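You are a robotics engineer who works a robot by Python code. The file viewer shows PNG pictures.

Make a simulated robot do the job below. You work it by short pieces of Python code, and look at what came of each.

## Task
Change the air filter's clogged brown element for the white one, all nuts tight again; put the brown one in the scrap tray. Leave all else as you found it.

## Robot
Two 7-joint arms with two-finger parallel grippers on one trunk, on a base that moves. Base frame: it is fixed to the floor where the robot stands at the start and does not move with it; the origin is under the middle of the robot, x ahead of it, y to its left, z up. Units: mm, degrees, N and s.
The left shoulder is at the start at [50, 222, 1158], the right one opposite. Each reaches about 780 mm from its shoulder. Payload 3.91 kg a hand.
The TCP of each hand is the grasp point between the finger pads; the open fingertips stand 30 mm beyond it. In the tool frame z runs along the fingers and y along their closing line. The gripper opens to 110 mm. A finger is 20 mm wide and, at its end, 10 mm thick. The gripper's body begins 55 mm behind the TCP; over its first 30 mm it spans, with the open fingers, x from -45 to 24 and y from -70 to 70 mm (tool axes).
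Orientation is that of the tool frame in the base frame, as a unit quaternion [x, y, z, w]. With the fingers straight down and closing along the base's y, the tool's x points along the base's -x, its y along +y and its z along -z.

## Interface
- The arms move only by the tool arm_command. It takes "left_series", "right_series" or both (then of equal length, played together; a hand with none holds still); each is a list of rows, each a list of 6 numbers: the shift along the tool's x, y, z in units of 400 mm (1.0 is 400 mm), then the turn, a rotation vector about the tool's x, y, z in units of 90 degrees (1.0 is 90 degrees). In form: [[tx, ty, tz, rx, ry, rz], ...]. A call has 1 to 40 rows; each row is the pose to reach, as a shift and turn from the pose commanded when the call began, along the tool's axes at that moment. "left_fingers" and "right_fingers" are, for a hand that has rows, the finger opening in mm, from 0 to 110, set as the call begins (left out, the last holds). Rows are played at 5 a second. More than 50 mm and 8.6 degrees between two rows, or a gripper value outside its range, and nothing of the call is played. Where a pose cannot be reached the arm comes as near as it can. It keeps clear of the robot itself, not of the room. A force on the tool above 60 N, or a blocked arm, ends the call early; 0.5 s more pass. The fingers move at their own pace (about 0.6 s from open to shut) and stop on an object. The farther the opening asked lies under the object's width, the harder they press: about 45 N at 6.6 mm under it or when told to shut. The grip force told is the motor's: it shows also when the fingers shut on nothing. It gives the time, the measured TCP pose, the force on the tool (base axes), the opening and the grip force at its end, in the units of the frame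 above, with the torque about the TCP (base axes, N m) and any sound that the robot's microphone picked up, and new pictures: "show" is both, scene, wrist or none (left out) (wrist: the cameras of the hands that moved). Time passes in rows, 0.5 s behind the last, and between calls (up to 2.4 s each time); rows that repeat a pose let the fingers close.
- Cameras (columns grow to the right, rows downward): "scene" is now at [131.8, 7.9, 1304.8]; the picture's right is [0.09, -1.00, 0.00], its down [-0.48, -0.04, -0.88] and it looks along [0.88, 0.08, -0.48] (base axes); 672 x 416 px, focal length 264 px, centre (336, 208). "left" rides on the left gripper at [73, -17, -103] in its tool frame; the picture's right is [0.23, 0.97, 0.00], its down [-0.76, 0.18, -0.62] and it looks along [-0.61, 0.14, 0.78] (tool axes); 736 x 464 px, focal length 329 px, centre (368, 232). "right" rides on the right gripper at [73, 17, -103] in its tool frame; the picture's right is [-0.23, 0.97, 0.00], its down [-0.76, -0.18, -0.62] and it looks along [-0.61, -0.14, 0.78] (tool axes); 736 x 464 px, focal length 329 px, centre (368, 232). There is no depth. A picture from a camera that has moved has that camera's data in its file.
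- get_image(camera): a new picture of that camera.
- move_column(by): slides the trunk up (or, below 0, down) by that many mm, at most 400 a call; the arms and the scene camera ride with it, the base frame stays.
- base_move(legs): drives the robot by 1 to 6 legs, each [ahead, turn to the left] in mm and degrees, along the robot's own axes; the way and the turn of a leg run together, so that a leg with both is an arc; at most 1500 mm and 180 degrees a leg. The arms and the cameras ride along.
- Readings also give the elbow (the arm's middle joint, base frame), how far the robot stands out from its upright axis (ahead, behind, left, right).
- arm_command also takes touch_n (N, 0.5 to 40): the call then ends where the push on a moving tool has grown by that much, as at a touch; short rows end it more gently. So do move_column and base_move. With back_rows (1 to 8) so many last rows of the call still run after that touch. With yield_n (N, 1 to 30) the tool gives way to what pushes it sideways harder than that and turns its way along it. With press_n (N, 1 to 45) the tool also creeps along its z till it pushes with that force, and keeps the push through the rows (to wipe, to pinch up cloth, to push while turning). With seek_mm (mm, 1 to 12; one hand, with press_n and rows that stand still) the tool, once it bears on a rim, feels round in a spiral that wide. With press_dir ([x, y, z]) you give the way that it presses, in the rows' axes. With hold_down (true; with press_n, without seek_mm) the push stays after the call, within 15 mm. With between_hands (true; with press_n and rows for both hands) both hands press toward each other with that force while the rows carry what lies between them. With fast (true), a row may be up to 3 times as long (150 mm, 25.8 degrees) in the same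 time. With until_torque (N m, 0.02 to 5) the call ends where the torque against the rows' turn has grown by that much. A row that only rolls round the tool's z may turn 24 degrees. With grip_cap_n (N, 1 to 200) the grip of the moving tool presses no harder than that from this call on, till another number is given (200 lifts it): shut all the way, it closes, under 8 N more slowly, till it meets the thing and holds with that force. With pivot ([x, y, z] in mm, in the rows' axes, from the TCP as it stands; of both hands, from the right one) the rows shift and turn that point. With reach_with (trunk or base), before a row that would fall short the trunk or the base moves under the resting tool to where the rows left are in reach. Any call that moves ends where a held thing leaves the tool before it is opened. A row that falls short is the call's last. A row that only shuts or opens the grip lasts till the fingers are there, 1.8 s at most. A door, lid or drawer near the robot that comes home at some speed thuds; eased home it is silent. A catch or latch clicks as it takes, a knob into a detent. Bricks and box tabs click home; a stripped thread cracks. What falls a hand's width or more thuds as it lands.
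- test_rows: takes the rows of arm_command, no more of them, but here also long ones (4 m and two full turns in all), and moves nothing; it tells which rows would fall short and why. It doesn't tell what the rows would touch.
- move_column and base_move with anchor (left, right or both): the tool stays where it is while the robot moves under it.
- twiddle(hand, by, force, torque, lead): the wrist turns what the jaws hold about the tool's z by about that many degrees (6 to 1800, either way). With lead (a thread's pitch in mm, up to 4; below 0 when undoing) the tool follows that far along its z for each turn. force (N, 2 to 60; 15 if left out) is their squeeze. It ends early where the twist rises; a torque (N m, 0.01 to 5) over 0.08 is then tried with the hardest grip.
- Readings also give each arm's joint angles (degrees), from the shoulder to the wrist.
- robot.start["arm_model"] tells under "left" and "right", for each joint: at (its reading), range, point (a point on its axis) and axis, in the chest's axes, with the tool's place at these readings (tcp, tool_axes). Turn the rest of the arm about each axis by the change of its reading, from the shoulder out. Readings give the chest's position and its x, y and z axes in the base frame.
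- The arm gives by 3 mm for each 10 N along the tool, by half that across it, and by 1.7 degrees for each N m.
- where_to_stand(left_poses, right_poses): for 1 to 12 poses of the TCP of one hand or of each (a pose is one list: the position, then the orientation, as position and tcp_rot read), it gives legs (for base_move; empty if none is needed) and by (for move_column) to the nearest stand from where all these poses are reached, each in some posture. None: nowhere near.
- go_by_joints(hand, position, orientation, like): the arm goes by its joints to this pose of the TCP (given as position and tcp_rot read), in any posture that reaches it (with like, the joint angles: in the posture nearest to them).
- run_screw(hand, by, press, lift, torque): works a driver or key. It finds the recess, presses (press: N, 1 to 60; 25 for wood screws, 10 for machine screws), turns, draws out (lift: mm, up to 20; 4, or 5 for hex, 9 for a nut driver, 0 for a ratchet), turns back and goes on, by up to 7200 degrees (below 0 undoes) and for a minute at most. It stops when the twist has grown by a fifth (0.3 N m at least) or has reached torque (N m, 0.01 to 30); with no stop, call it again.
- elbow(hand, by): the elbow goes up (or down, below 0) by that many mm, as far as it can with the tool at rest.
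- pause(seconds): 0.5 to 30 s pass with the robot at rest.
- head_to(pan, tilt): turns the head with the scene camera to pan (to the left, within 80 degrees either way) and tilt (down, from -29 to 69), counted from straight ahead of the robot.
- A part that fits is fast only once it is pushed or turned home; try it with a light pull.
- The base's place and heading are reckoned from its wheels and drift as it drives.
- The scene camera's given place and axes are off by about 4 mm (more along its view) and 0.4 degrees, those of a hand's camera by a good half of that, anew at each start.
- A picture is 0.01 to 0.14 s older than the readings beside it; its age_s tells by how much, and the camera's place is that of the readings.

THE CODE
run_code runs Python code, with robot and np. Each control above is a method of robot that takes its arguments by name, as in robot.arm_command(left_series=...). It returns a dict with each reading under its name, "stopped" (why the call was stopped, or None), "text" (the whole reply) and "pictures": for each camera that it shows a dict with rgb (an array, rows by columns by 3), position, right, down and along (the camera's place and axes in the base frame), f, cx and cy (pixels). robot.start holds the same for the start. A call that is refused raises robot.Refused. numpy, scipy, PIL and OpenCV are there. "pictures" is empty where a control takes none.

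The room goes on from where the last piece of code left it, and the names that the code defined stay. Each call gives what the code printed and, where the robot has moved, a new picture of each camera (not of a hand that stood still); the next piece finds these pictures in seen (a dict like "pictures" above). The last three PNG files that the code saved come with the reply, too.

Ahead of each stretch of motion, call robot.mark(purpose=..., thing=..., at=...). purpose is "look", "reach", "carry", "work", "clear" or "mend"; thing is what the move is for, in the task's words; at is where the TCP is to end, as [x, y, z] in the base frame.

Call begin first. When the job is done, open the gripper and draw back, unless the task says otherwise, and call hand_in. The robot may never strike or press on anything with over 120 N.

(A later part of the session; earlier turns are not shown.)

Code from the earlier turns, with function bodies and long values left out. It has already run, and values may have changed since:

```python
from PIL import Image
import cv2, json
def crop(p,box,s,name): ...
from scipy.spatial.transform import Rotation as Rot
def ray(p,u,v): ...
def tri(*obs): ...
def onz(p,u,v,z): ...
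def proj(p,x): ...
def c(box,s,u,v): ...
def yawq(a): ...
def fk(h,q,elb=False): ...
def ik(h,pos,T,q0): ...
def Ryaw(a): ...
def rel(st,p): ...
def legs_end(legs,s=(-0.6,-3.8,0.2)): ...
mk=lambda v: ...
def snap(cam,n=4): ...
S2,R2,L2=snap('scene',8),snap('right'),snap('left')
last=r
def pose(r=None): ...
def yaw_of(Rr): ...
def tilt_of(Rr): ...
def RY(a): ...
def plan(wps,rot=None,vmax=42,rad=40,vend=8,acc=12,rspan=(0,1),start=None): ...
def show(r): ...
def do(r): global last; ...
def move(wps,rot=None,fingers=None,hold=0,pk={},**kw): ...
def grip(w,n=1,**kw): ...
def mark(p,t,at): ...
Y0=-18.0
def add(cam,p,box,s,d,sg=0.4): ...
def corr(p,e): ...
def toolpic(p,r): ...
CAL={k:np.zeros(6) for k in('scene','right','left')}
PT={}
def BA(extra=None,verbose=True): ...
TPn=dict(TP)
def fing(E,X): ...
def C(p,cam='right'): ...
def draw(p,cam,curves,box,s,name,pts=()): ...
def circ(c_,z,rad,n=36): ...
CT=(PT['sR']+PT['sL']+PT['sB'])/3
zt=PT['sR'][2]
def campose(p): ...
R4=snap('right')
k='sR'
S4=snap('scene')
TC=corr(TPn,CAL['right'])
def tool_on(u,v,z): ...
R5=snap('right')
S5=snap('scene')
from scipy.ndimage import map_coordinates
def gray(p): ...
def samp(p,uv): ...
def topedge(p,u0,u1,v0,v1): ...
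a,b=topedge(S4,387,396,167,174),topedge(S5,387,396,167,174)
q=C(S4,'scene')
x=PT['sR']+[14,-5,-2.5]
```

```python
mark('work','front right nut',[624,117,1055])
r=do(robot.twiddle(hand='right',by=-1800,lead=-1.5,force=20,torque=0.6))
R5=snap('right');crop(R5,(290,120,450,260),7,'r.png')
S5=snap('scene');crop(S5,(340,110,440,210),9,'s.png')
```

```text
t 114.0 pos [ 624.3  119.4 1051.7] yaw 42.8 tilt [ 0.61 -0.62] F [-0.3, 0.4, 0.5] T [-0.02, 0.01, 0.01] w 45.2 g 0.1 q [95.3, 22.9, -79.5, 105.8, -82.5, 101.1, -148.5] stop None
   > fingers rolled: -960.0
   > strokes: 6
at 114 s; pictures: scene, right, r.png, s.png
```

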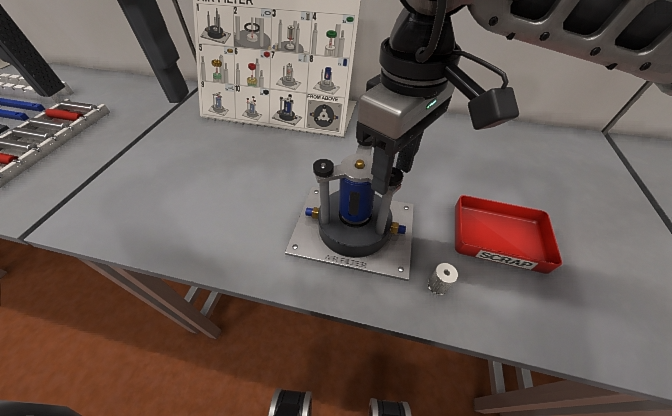

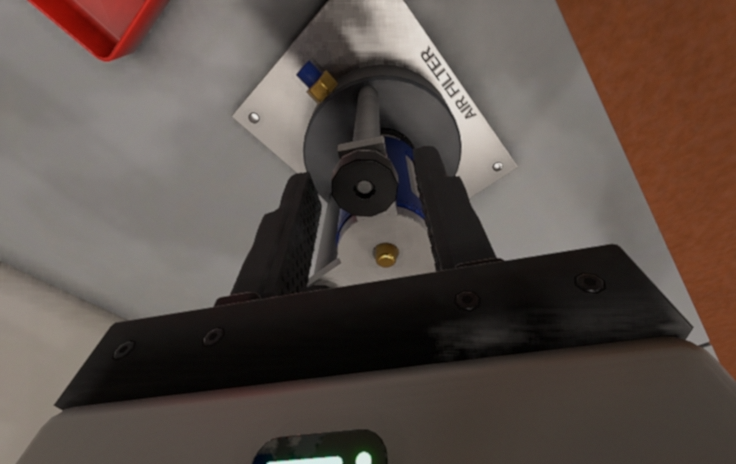

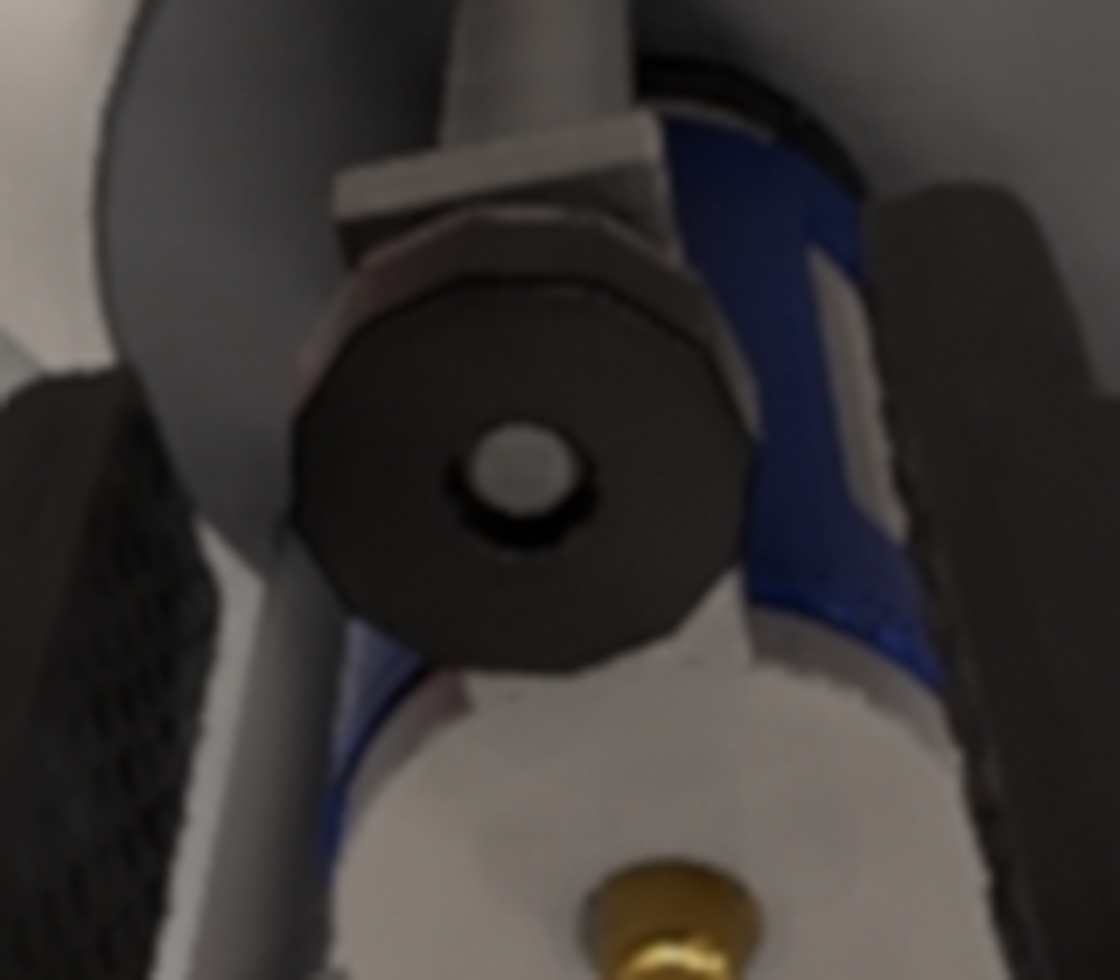

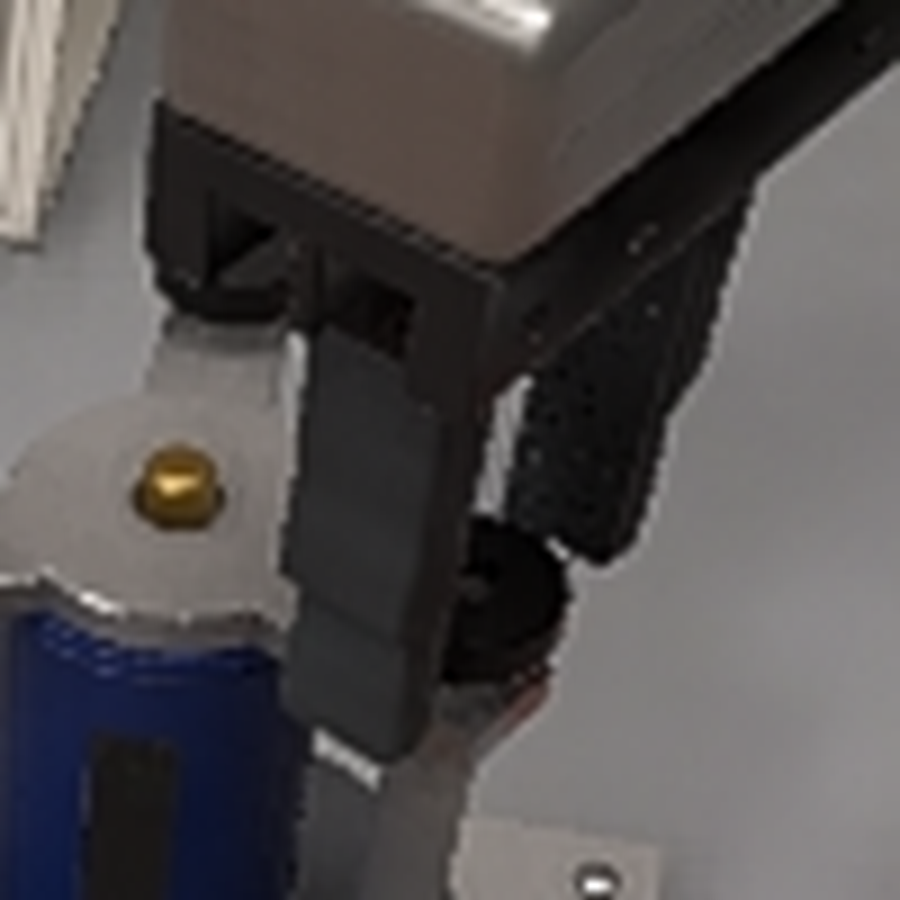

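```python
print(last['text'])
add('right',R5,(0,0),1,{})
R6=R5
r=do(robot.twiddle(hand='right',by=-1800,lead=-1.5,force=20,torque=0.6))
R5=snap('right');crop(R5,(290,120,450,260),7,'r.png')
S5=snap('scene');crop(S5,(340,110,440,210),9,'s.png')
```

```text
time: 114.0
left_position: [623.8, 394.5, 1181.9]
left_tcp_rot: [0.085, 0.996, -0.001, 0.0]
left_wrist_force: [0.1, 0.9, 0.2]
left_mean force: [-0.11, -0.04, 0.17]
left_torque: [0.01, -0.01, 0.0]
left_grip_width: 109.9
left_grasp_force: 0.1
left_joint angles: [-15.4, 133.9, 43.0, 113.3, -43.5, 89.6, -134.0]
left_elbow: [449.3, 625.2, 1363.1]
right_position: [624.3, 119.4, 1051.7]
right_tcp_rot: [-0.365, 0.931, -0.007, 0.003]
right_wrist_force: [-0.3, 0.4, 0.5]
right_mean force: [0.01, -0.14, -0.03]
right_torque: [-0.02, 0.01, 0.01]
right_grip_width: 45.2
right_grasp_force: 0.1
right_joint angles: [95.3, 22.9, -79.5, 105.8, -82.5, 101.1, -148.5]
right_elbow: [527.6, -146.1, 1185.3]
trunk travel left (down, up): [-395.0, 88.0]
robot x, y, heading: [256.4, 226.0, -9.5]
stands out: [440.0, 293.0, 501.0, 378.0]
chest position: [257.2, 224.7, 1155.7]
chest axes: [[0.9854, -0.17, 0.0], [0.17, 0.9854, 0.0], [0.0, 0.0, 1.0]]
head pan, tilt: [4.9, 50.0]
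fingers rolled: -960.0
strokes: 6
t 130.5 pos [ 626.1  118.2 1056.5] yaw 42.6 tilt [ 0.55 -0.77] F [0.4, 0.0, -0.6] T [0.0, -0.02, 0.01] w 29.0 g 16.4 q [96.4, 22.7, -79.7, 105.1, -81.6, 101.3, -148.7] stop it has come off its thread and is still held
   > fingers rolled: -180.0
   > strokes: 2
   > stopped: it has come off its thread and is still held
at 130 s; pictures: scene, right, r.png, s.png
```

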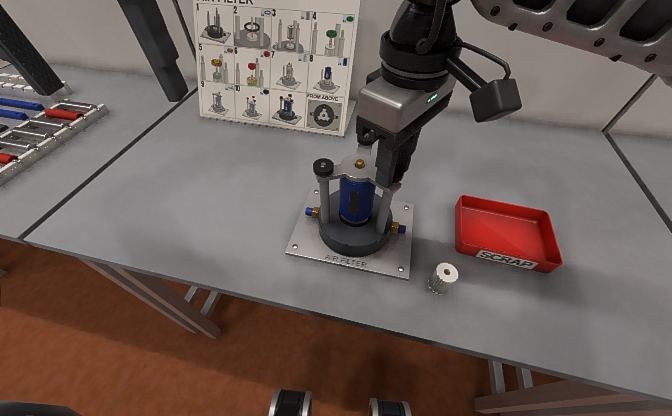

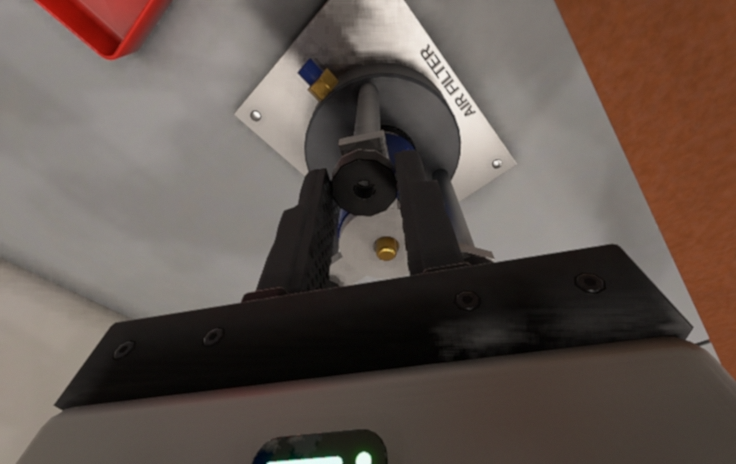

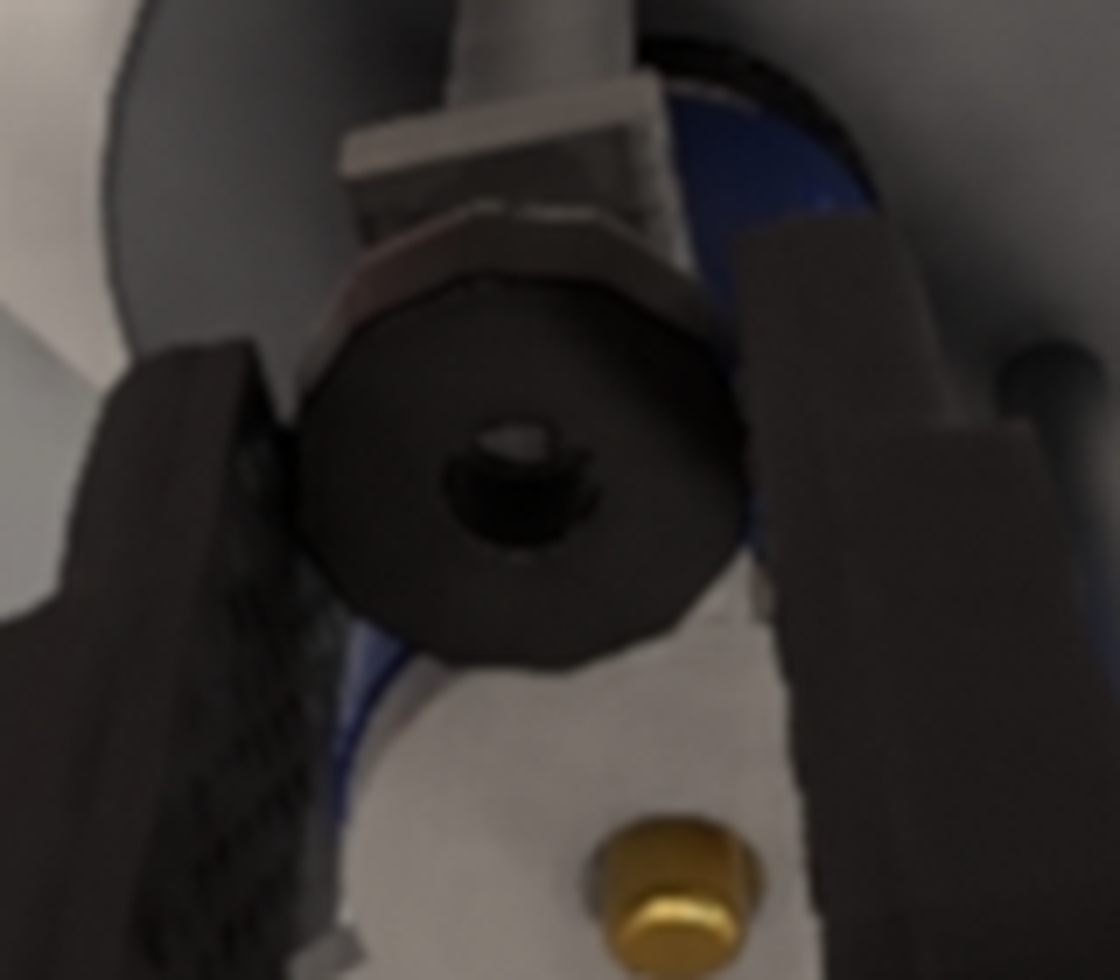

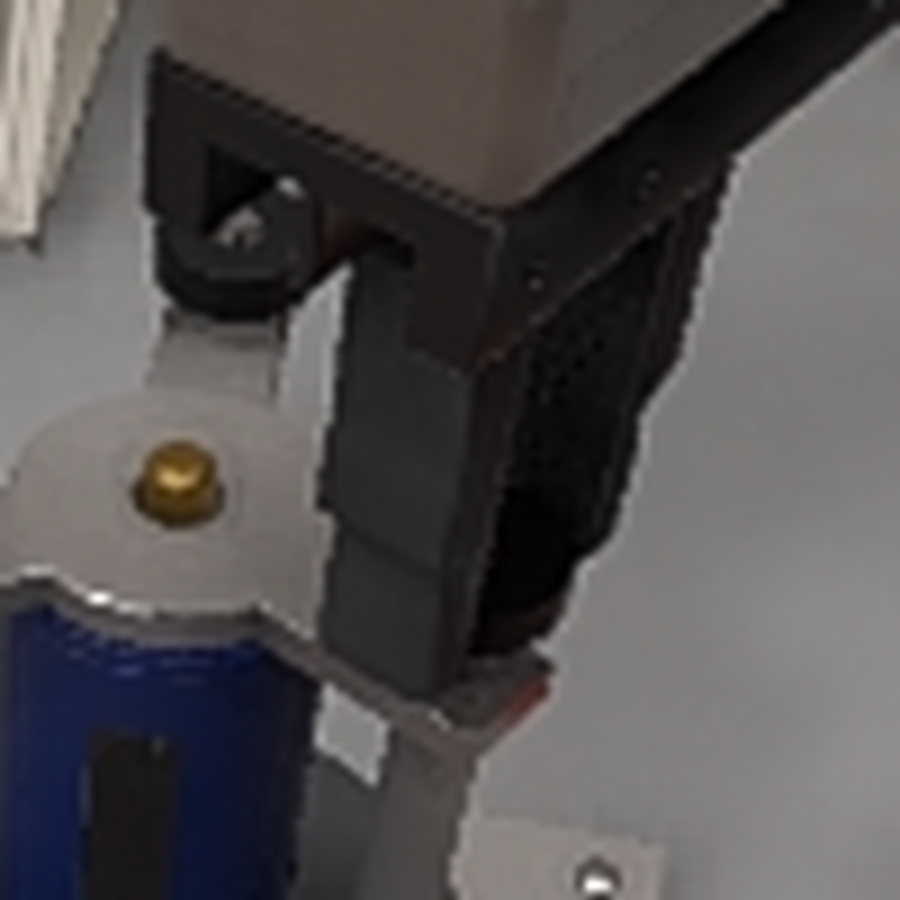

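```python
ZT=852.0
CT=CT+[0.6,0,0]
A_=np.array([np.cos(np.radians(Y0)),np.sin(np.radians(Y0)),0]);B_=np.array([-A_[1],A_[0],0])
def W_(u,v,z): return np.array([CT[0],CT[1],z])+A_*u+B_*v
def UV(p): d=np.array(p,float)-CT;return np.array([d@A_,d@B_])
def topmap(p,cam,name,ur=(-220,330),vr=(-650,250),z=None,s=1.4,marks=()):
    z=z or ZT;q=C(p,cam)
    us=np.arange(ur[1],ur[0],-1/s);vs=np.arange(vr[1],vr[0],-1/s);U,V=np.meshgrid(us,vs,indexing='ij')
    X=np.array([CT[0],CT[1],z])+U[...,None]*A_+V[...,None]*B_-q['position'];d=X@q['along']
    im=cv2.remap(np.asarray(p['rgb']).astype(np.uint8),(q['cx']+q['f']*(X@q['right'])/d-.5).astype('f4'),(q['cy']+q['f']*(X@q['down'])/d-.5).astype('f4'),cv2.INTER_CUBIC)
    for u in range(-400,400,100):
        y=int((ur[1]-u)*s);cv2.line(im,(0,y),(5000,y),(255,255,0),1);cv2.putText(im,str(u),(2,y-2),0,.5,(255,255,0))
    for v in range(-700,400,100):
        x=int((vr[1]-v)*s);cv2.line(im,(x,0),(x,5000),(255,255,0),1);cv2.putText(im,str(v),(x+2,14),0,.5,(255,255,0))
    for u,v,rr in marks: cv2.circle(im,(int((vr[1]-v)*s),int((ur[1]-u)*s)),int(rr*s),(0,255,0),1)
    Image.fromarray(im).save(name)
st=np.array([256.4,226,-9.5]);sh=np.array([256.4,226,0])+Rot.from_euler('z',-9.5,degrees=True).apply([50,-222,0])
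print('shoulder',UV(sh),'white',UV(PT['W']))
topmap(S2,'scene','map.png',marks=[(*UV(sh),560),(*UV(sh),280)])
q=C(S2,'scene');print('tray rim',[UV(onz(q,u,v,ZT+32)) for u,v in((460,197),(546,209),(561,265),(455,248))])
```

```text
shoulder [-328.59 -269.87] white [ -82.6  -156.71]
tray rim [array([ 102.92, -194.24]), array([ 108.48, -353.36]), array([ -15.13, -345.69]), array([ -21.46, -178.39])]
at 130 s; pictures: map.png
```

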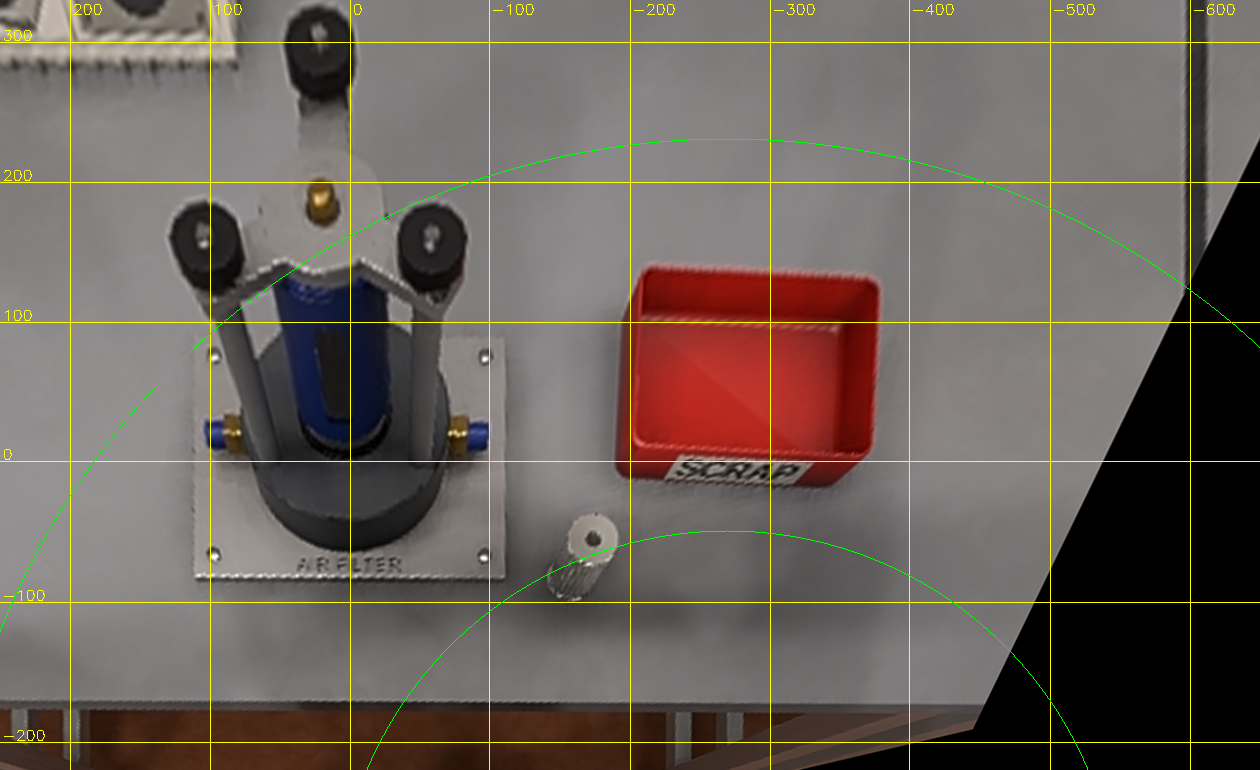

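```python
def relc(p):
    c0=np.array(last['chest position']);M=np.array(last['chest axes']);return M@(np.array(p)-c0)
hd=-9.8
np.set_printoptions(precision=0,suppress=True)
for u,v,z in [(-60,-240,885),(-60,-300,885),(-60,-360,885),(-115,-240,885),(-115,-300,885),(-115,-360,885),(30,-450,882),(175,-220,950),(175,-330,950),(175,-220,1100),(0,0,1170),(55,0,1050),(-27,48,1050),(0,0,930)]:
    p=W_(u,v,z);q,e=ik('right',relc(p),Ryaw(Y0-hd),np.array(last['right_joint angles']))
    p0,R0=pose();row=np.r_[R0.inv().apply(p-p0)/400,np.degrees((R0.inv()*RY(Y0)).as_rotvec())/90]
    print((u,v,z),q,round(e,1),robot.test_rows(right_series=[row.tolist()])['text'][:150])
np.set_printoptions(precision=2,suppress=True)
```

```text
(-60, -240, 885) [  77.   65.  -93.  130. -104.   82. -105.] 0.0 every row is in reach
(-60, -300, 885) [  72.   77.  -88.  130. -104.   80. -117.] 0.0 every row is in reach
(-60, -360, 885) [  67.   87.  -84.  128. -102.   77. -130.] 0.0 every row is in reach
(-115, -240, 885) [  73.   68.  -93.  142. -109.   83.  -97.] 0.0 every row is in reach
(-115, -300, 885) [  66.   83.  -87.  142. -108.   80. -112.] 0.0 every row is in reach
(-115, -360, 885) [  61.   96.  -83.  139. -105.   73. -127.] 0.0 every row is in reach
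(30, -450, 882) [  71.   82.  -85.   99.  -95.   77. -154.] 0.0 every row is in reach
(175, -220, 950) [  92.   36.  -96.   68.  -87.   86. -139.] 0.0 every row is in reach
(175, -330, 950) [  91.   48.  -94.   68.  -88.   87. -152.] 0.0 every row is in reach
(175, -220, 1100) [ 110.   32. -100.   61.  -76.   99. -143.] 0.0 every row is in reach
(0, 0, 1170) [ 124.   11.  -96.   80.  -57.   96. -103.] 0.0 every row is in reach
(55, 0, 1050) [ 107.   12.  -98.   79.  -73.   89. -106.] 0.0 every row is in reach
(-27, 48, 1050) [110.   5. -97.  88. -70.  86. -91.] 0.0 every row is in reach
(0, 0, 930) [ 92.  14. -99.  94. -88.  81. -92.] 0.0 every row is in reach
at 130 s; pictures: scene
```

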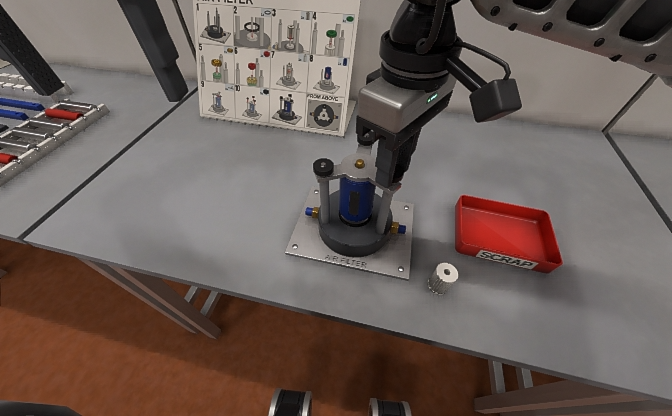

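```python
SP={'nR':(-105,-240),'nL':(-105,-300),'nB':(-105,-360)}
REC={'nR_off':pose()}
p0,_=pose()
tg=W_(*SP['nR'],893)
mark('carry','front right nut',W_(*SP['nR'],886))
move([p0+[0,0,45],W_(*SP['nR'],1020),tg],Y0,pk=dict(rad=[25,90],rspan=(0.08,0.85)))
move([W_(*SP['nR'],878)],Y0,touch_n=3,pk=dict(vmax=2,vend=2))
R7=snap('right');crop(R7,(290,120,450,260),6,'r.png');print(campose(R7)[0])
```

```text
t 133.7 pos [489.5 -42.1 893.8] yaw -17.9 tilt [0.02 0.11] F [0.4, 0.2, 0.3] T [-0.01, -0.02, 0.0] w 29.0 g 42.7 q [77.7, 68.2, -95.7, 140.2, -106.0, 82.6, -98.5] stop None
   > right joints allow a turn about the tool's z of: [270.0, -70.0]
t 135.5 pos [491.7 -42.5 885. ] yaw -17.8 tilt [-0.11  0.02] F [0.4, -0.7, 1.1] T [-0.01, 0.02, -0.02] w 29.0 g 42.7 q [76.4, 67.7, -96.3, 139.5, -107.8, 81.7, -98.6] stop stopped in row 6 (right hand): the force on the tool changed by as much as was asked; the commanded pose now lies on the row's line, as far along as the tool got
   > right joints allow a turn about the tool's z of: [270.0, -70.0]
   > stopped in row 6 (right hand): the force on the tool changed by as much as was asked; the commanded pose now lies on the row's line, as far along as the tool got
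[490.34 -42.66 884.72]
at 135 s; pictures: scene, right, r.png
```

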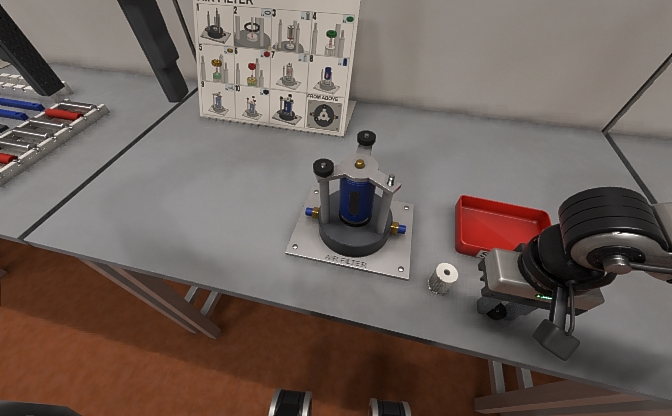

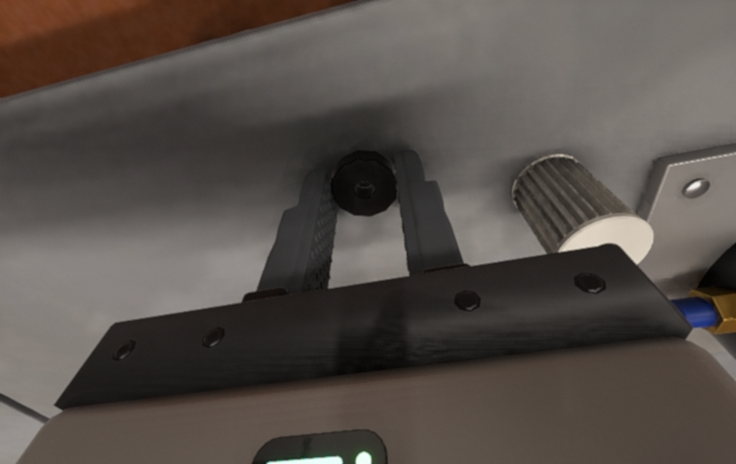

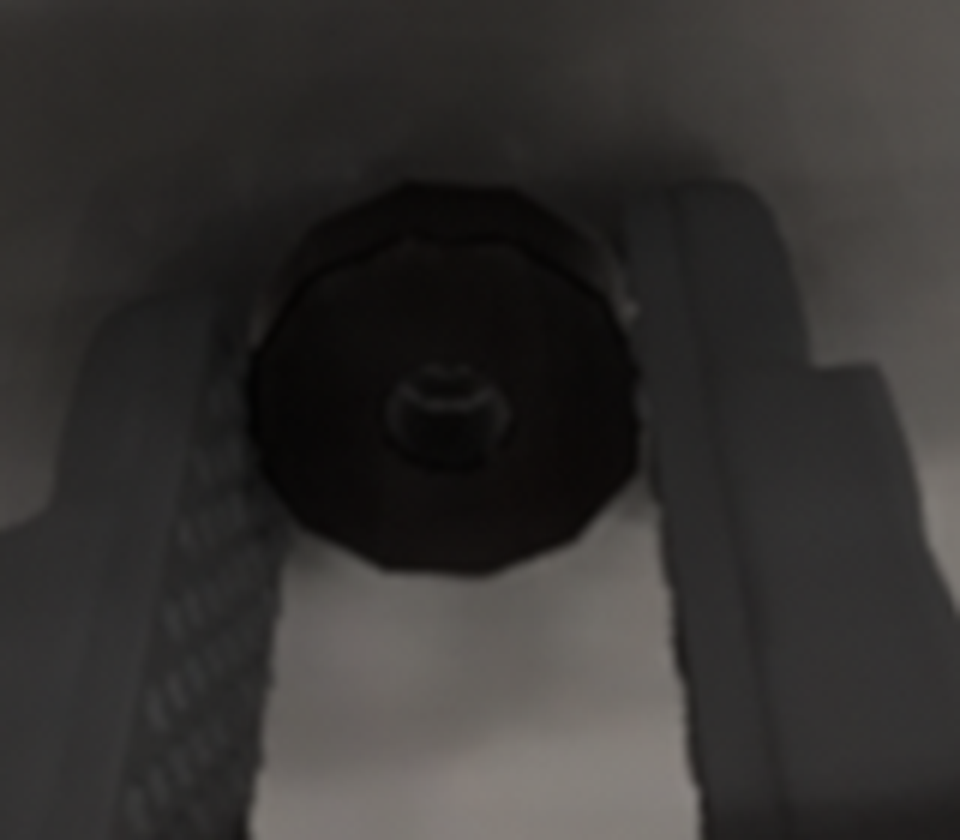

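```python
def fused():
    p=robot.get_image(camera='right')['pictures']['right'];a,Ra=campose(p);b,Rb=pose()
    return (a+b)/2,Rot.from_quat([Ra.as_quat(),Rb.as_quat()]).mean()
def move(wps,rot=None,fingers=None,hold=0,pk={},**kw):
    rows=plan(wps,rot,start=fused(),**pk);rows+= [rows[-1]]*hold
    if fingers is not None: kw['right_fingers']=fingers
    r=do(robot.arm_command(right_series=rows,**kw));f=fused();print('   fused',f[0],'%.1f'%yaw_of(f[1]),tilt_of(f[1]));return r
def rowto(p,rot):
    p0,R0=pose();return np.r_[R0.inv().apply(np.array(p)-p0)/400,np.degrees((R0.inv()*RY(rot)).as_rotvec())/90].tolist()
REC['nR_put']=fused()
ST={k:PT[k]+[0.6,0,0] for k in('sR','sL','sB')}
for k in('sL','sB'):
    p=np.r_[ST[k][:2],1050]
    print(k,robot.test_rows(right_series=[rowto(W_(-105,-240,1080),Y0),rowto(p+[0,0,40],Y0)]+[rowto(p,y) for y in(-18,43,-18,-80,-110,-140)])['text'])
```

```text
sL every row is in reach
sB every row is in reach
at 135 s; pictures: scene
```

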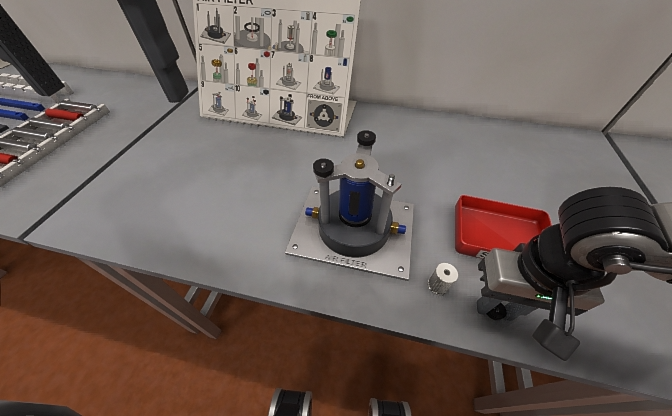

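```python
def release(w,thing):
    mark('clear',thing,pose()[0]);return grip(w)
release(44,'front right nut')
p0,_=pose();s_=ST['sL']
mark('reach','front left nut',[s_[0],s_[1],1046.7])
move([[p0[0],p0[1],1095],[s_[0],s_[1],1095],[s_[0],s_[1],1046.7]],Y0,pk=dict(rad=[120,30]))
R8=snap('right');crop(R8,(290,120,450,260),6,'r.png')
S8=snap('scene');crop(S8,(440,270,560,360),8,'s.png')
```

```text
t 136.0 pos [491.6 -42.5 884.9] yaw -17.8 tilt [-0.11  0.02] F [0.0, 0.2, 0.6] T [-0.03, 0.0, -0.01] w 43.9 g 0.0 q [76.4, 67.7, -96.3, 139.5, -107.8, 81.7, -98.6] stop None
   > right joints allow a turn about the tool's z of: [270.0, -70.0]
t 139.6 pos [ 653.7  206.7 1045.6] yaw -17.8 tilt [-0.11  0.02] F [0.4, 0.1, 0.6] T [0.05, 0.0, 0.02] w 43.9 g 0.1 q [100.1, 6.1, -86.7, 89.1, -79.8, 94.4, -88.2] stop None
   > right joints allow a turn about the tool's z of: [300.0, -80.0]
   fused [ 653.27  206.27 1045.99] -17.8 [-0.09  0.03]
at 140 s; pictures: scene, right, r.png, s.png
```

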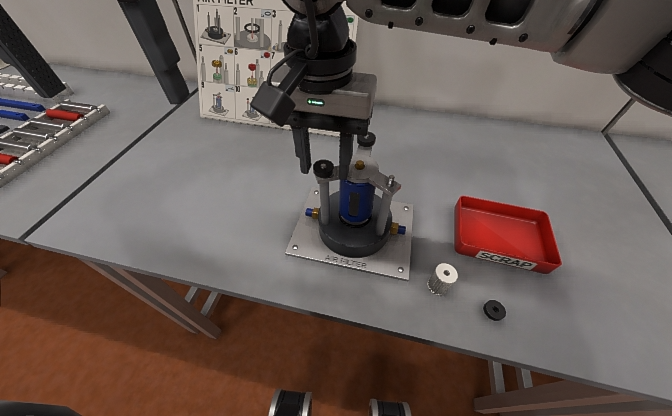

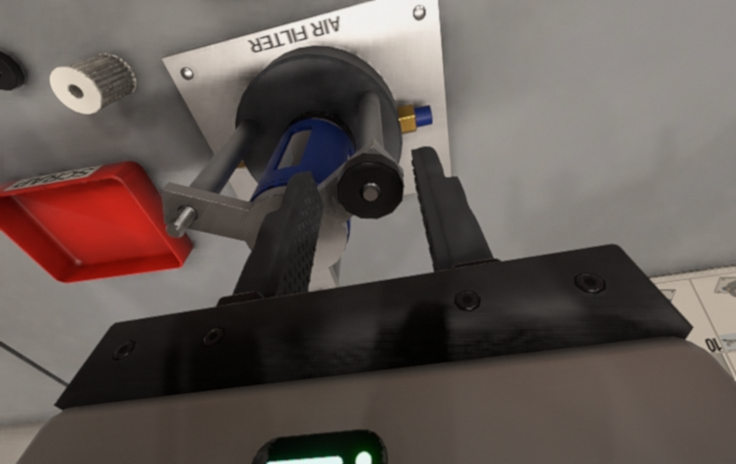

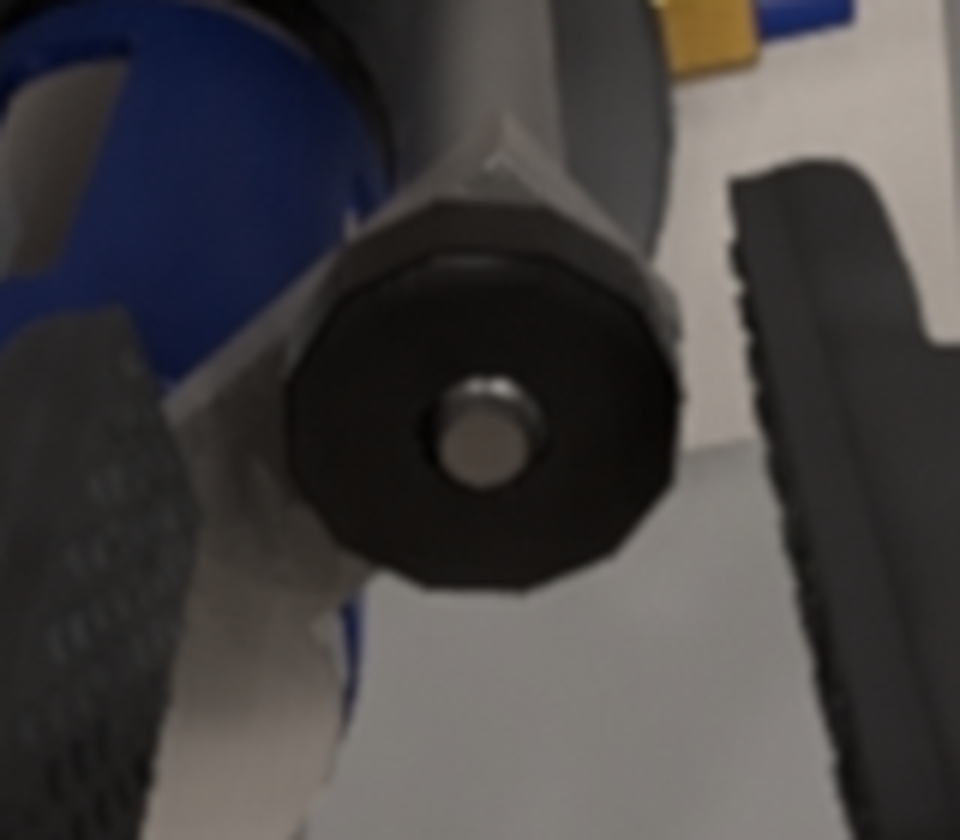

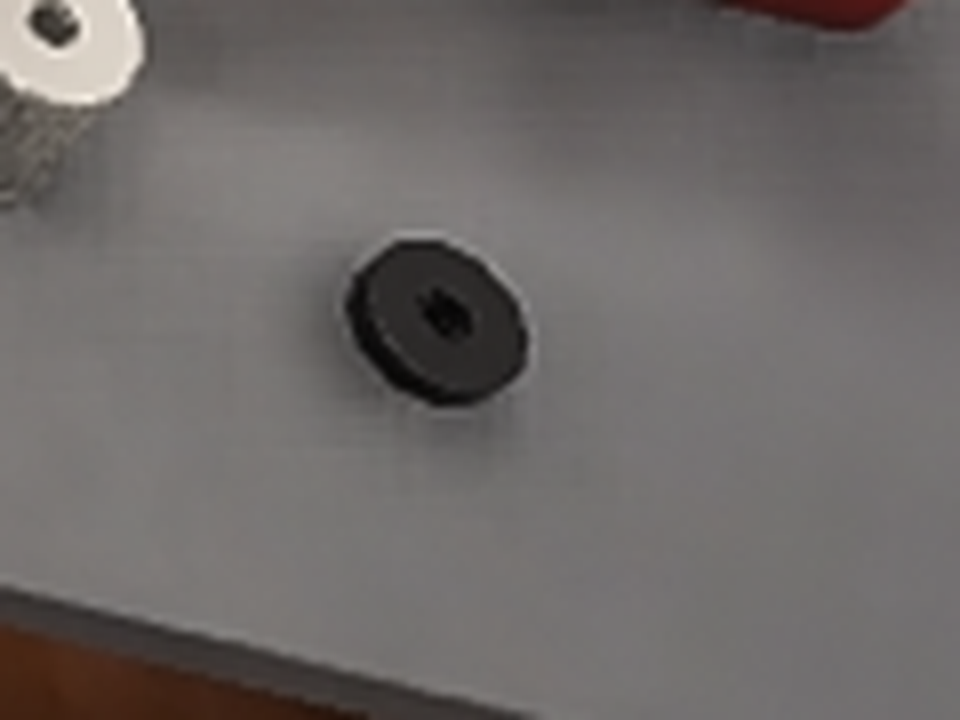

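```python
def toolmove(d,fingers=None,n=1,**kw):
    rows=[[float(x)*(i+1)/n/400 for x in d]+[0.,0.,0.] for i in range(n)]
    if fingers is not None: kw['right_fingers']=fingers
    r=do(robot.arm_command(right_series=rows,**kw));f=fused();print('   fused',f[0],'%.1f'%yaw_of(f[1]),tilt_of(f[1]));return r
e=tool_on(290+483/6,120+442/6,17.3);print(e)
f=fused();print('stud',f[0]+f[1].apply(e));SM={'sL':[f[0]+f[1].apply(e)]}
toolmove([e[0],e[1],-0.6],fingers=37)
mark('work','front left nut',[s_[0],s_[1],1055])
def undo(torque=1.0,n=3,lead=-1.5):
    for i in range(n):
        r=do(robot.twiddle(hand='right',by=-1800,lead=lead,force=20,torque=torque))
        if r['stopped']: break
undo()
R5=snap('right');crop(R5,(290,120,450,260),6,'r.png');print(fused()[0])
```

```text
[-0.22  2.45 17.3 ]
stud [ 654.2   208.54 1028.69]
t 140.2 pos [ 654.5  209.5 1047. ] yaw -17.8 tilt [-0.11  0.02] F [0.6, 0.0, -0.3] T [-0.03, 0.03, 0.0] w 36.6 g 0.0 q [100.2, 5.5, -86.7, 88.3, -79.8, 94.5, -88.4] stop None
   > right joints allow a turn about the tool's z of: [300.0, -80.0]
   fused [ 653.83  209.67 1046.82] -17.9 [-0.12  0.09]
t 209.8 pos [ 655.2  209.3 1050.5] yaw 42.2 tilt [-0.26  0.02] F [0.3, -0.5, -0.1] T [0.0, 0.0, 0.0] w 45.3 g 0.0 q [94.6, 4.7, -79.4, 87.9, -85.5, 101.1, -147.8] stop None
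   > fingers rolled: -960.0
   > strokes: 6
t 251.8 pos [ 655.8  208.2 1057.1] yaw 42.2 tilt [ 0.44 -0.2 ] F [0.1, 0.5, 0.4] T [0.01, 0.04, 0.02] w 29.2 g 16.8 q [96.2, 4.6, -79.5, 87.7, -84.7, 101.2, -147.9] stop it has come off its thread and is still held
   > fingers rolled: -540.0
   > strokes: 4
   > stopped: it has come off its thread and is still held
[ 654.87  208.81 1057.55]
at 252 s; pictures: scene, right, r.png
```

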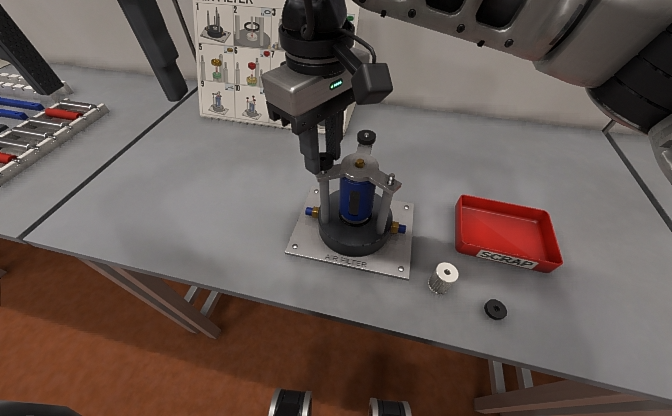

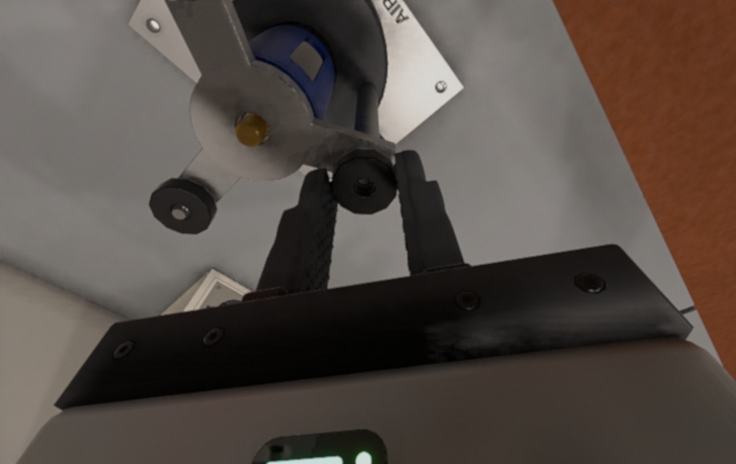

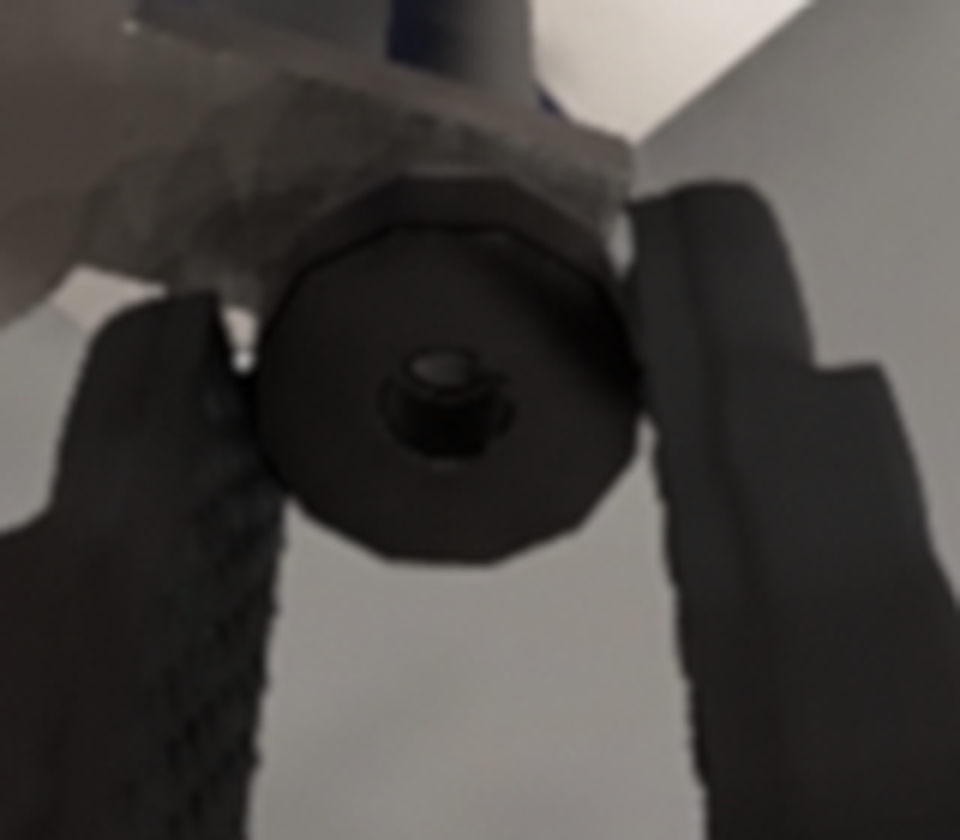

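```python
REC['nL_off']=fused();R9=R5
p0,_=pose()
mark('carry','front left nut',W_(*SP['nL'],885))
move([[p0[0],p0[1],1100],W_(-70,-150,1090),W_(*SP['nL'],1000),W_(*SP['nL'],891)],Y0,pk=dict(rad=[25,80,70],rspan=(0.08,0.85)))
r=move([W_(*SP['nL'],879)],Y0,touch_n=3,pk=dict(vmax=2,vend=2))
assert r['stopped']
REC['nL_put']=fused()
release(44,'front left nut')
p0,_=pose();s_=ST['sB']+[0.3,0.3,0]
mark('reach','back nut',[s_[0],s_[1],1046.7])
move([[p0[0],p0[1],1095],[s_[0],s_[1],1095],[s_[0],s_[1],1046.7]],Y0,pk=dict(rad=[140,30]))
R8=snap('right');crop(R8,(290,120,450,260),6,'r.png')
```

```text
t 255.4 pos [472.  -98.4 890.6] yaw -17.8 tilt [0.15 0.21] F [-0.5, 0.5, -1.0] T [-0.01, -0.02, 0.01] w 28.7 g 43.2 q [77.2, 82.5, -96.3, 140.1, -105.8, 79.1, -112.7] stop None
   > right joints allow a turn about the tool's z of: [280.0, -60.0]
   fused [471.17 -98.59 890.16] -17.9 [0.1  0.19]
t 256.7 pos [474.5 -99.9 885.7] yaw -17.8 tilt [0.13 0.1 ] F [0.2, 0.1, -0.3] T [-0.02, -0.04, -0.01] w 28.7 g 42.7 q [76.6, 82.3, -96.5, 139.5, -106.4, 78.6, -113.0] stop stopped in row 4 (right hand): the force on the tool changed by as much as was asked; the commanded pose now lies on the row's line, as far along as the tool got
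   > right joints allow a turn about the tool's z of: [280.0, -60.0]
   > stopped in row 4 (right hand): the force on the tool changed by as much as was asked; the commanded pose now lies on the row's line, as far along as the tool got
   fused [473.65 -99.61 885.58] -17.9 [0.09 0.12]
t 257.3 pos [474.4 -99.9 885.7] yaw -17.8 tilt [0.13 0.1 ] F [-0.1, -0.7, 0.8] T [0.02, -0.03, -0.01] w 43.8 g 0.0 q [76.6, 82.3, -96.5, 139.5, -106.4, 78.6, -113.0] stop None
   > right joints allow a turn about the tool's z of: [280.0, -60.0]
t 260.9 pos [ 717.8  135.2 1049. ] yaw -17.8 tilt [-0.02 -0.11] F [0.2, -0.6, 0.1] T [0.04, 0.0, 0.02] w 43.8 g 0.0 q [100.0, 11.9, -88.2, 78.5, -81.2, 95.8, -104.7] stop None
   > right joints allow a turn about the tool's z of: [300.0, -60.0]
   fused [ 718.14  135.51 1048.75] -17.9 [-0.02 -0.08]
at 261 s; pictures: scene, right, r.png
```

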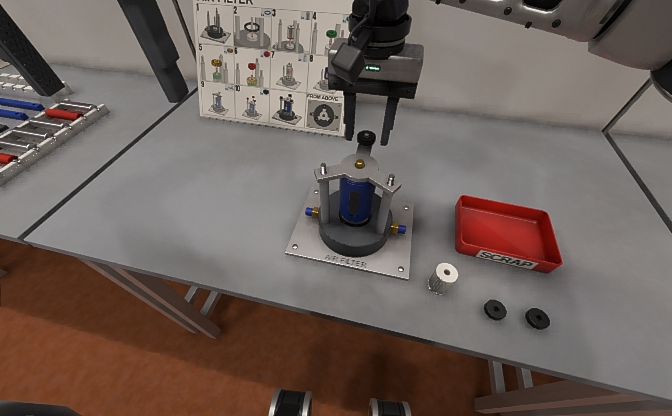

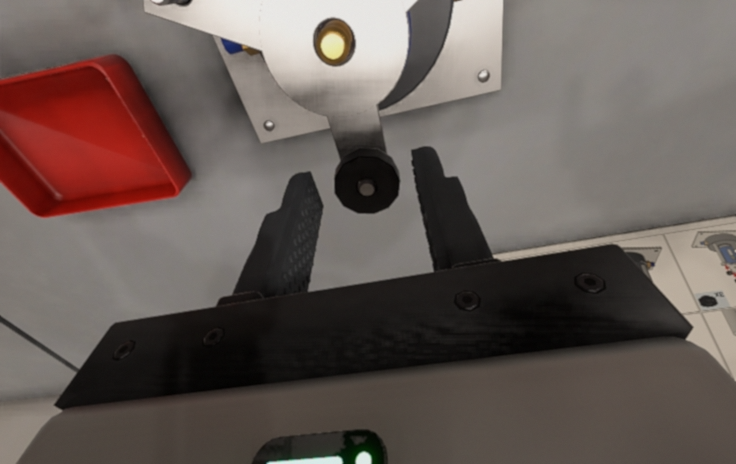

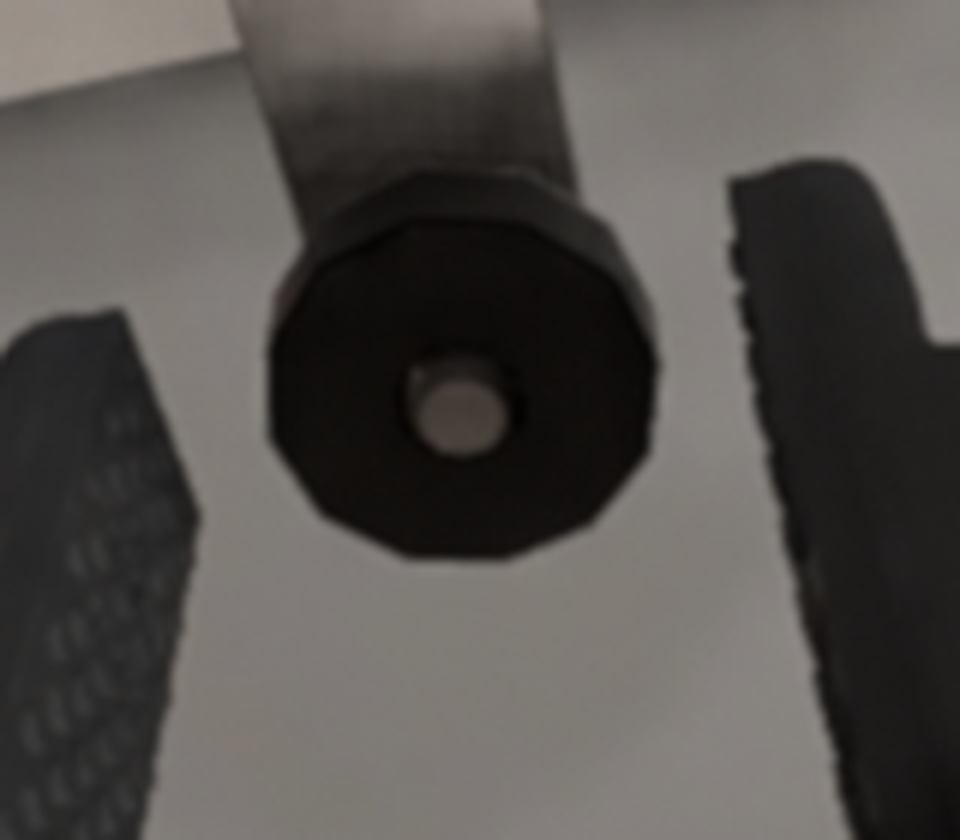

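```python
e=tool_on(290+461/6,120+418/6,20.0);print(e)
f=fused();print('stud',f[0]+f[1].apply(e));SM['sB']=[f[0]+f[1].apply(e)]
toolmove([e[0],e[1],1.8],fingers=37)
mark('work','back nut',[s_[0],s_[1],1055])
undo()
R5=snap('right');crop(R5,(290,120,450,260),6,'r.png');print(fused()[0])
```

```text
[ 0.5   0.99 20.  ]
stud [ 717.97  136.58 1028.75]
t 261.5 pos [ 717.1  137.8 1046.8] yaw -17.8 tilt [-0.02 -0.11] F [0.3, -1.2, 0.6] T [0.02, -0.01, 0.01] w 36.7 g 0.0 q [99.8, 11.8, -88.3, 78.5, -81.3, 95.6, -104.6] stop None
   > right joints allow a turn about the tool's z of: [280.0, -60.0]
   fused [ 717.11  137.39 1046.38] -17.9 [-0.05 -0.09]
t 330.4 pos [ 719.5  137.8 1048.9] yaw 21.9 tilt [0.79 0.15] F [-0.2, -0.1, -0.5] T [-0.02, 0.01, 0.0] w 45.2 g 0.0 q [95.0, 11.6, -80.8, 78.9, -87.6, 100.4, -143.8] stop None
   > fingers rolled: -940.0
   > strokes: 6
t 372.4 pos [ 718.9  137.7 1056. ] yaw 22.0 tilt [0.16 0.38] F [-0.2, -0.4, -0.1] T [0.01, -0.02, -0.01] w 29.2 g 17.3 q [95.0, 11.4, -79.5, 78.4, -87.4, 101.8, -144.0] stop it has come off its thread and is still held
   > fingers rolled: -540.0
   > strokes: 4
   > stopped: it has come off its thread and is still held
[ 717.91  136.96 1055.48]
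at 372 s; pictures: scene, right, r.png
```

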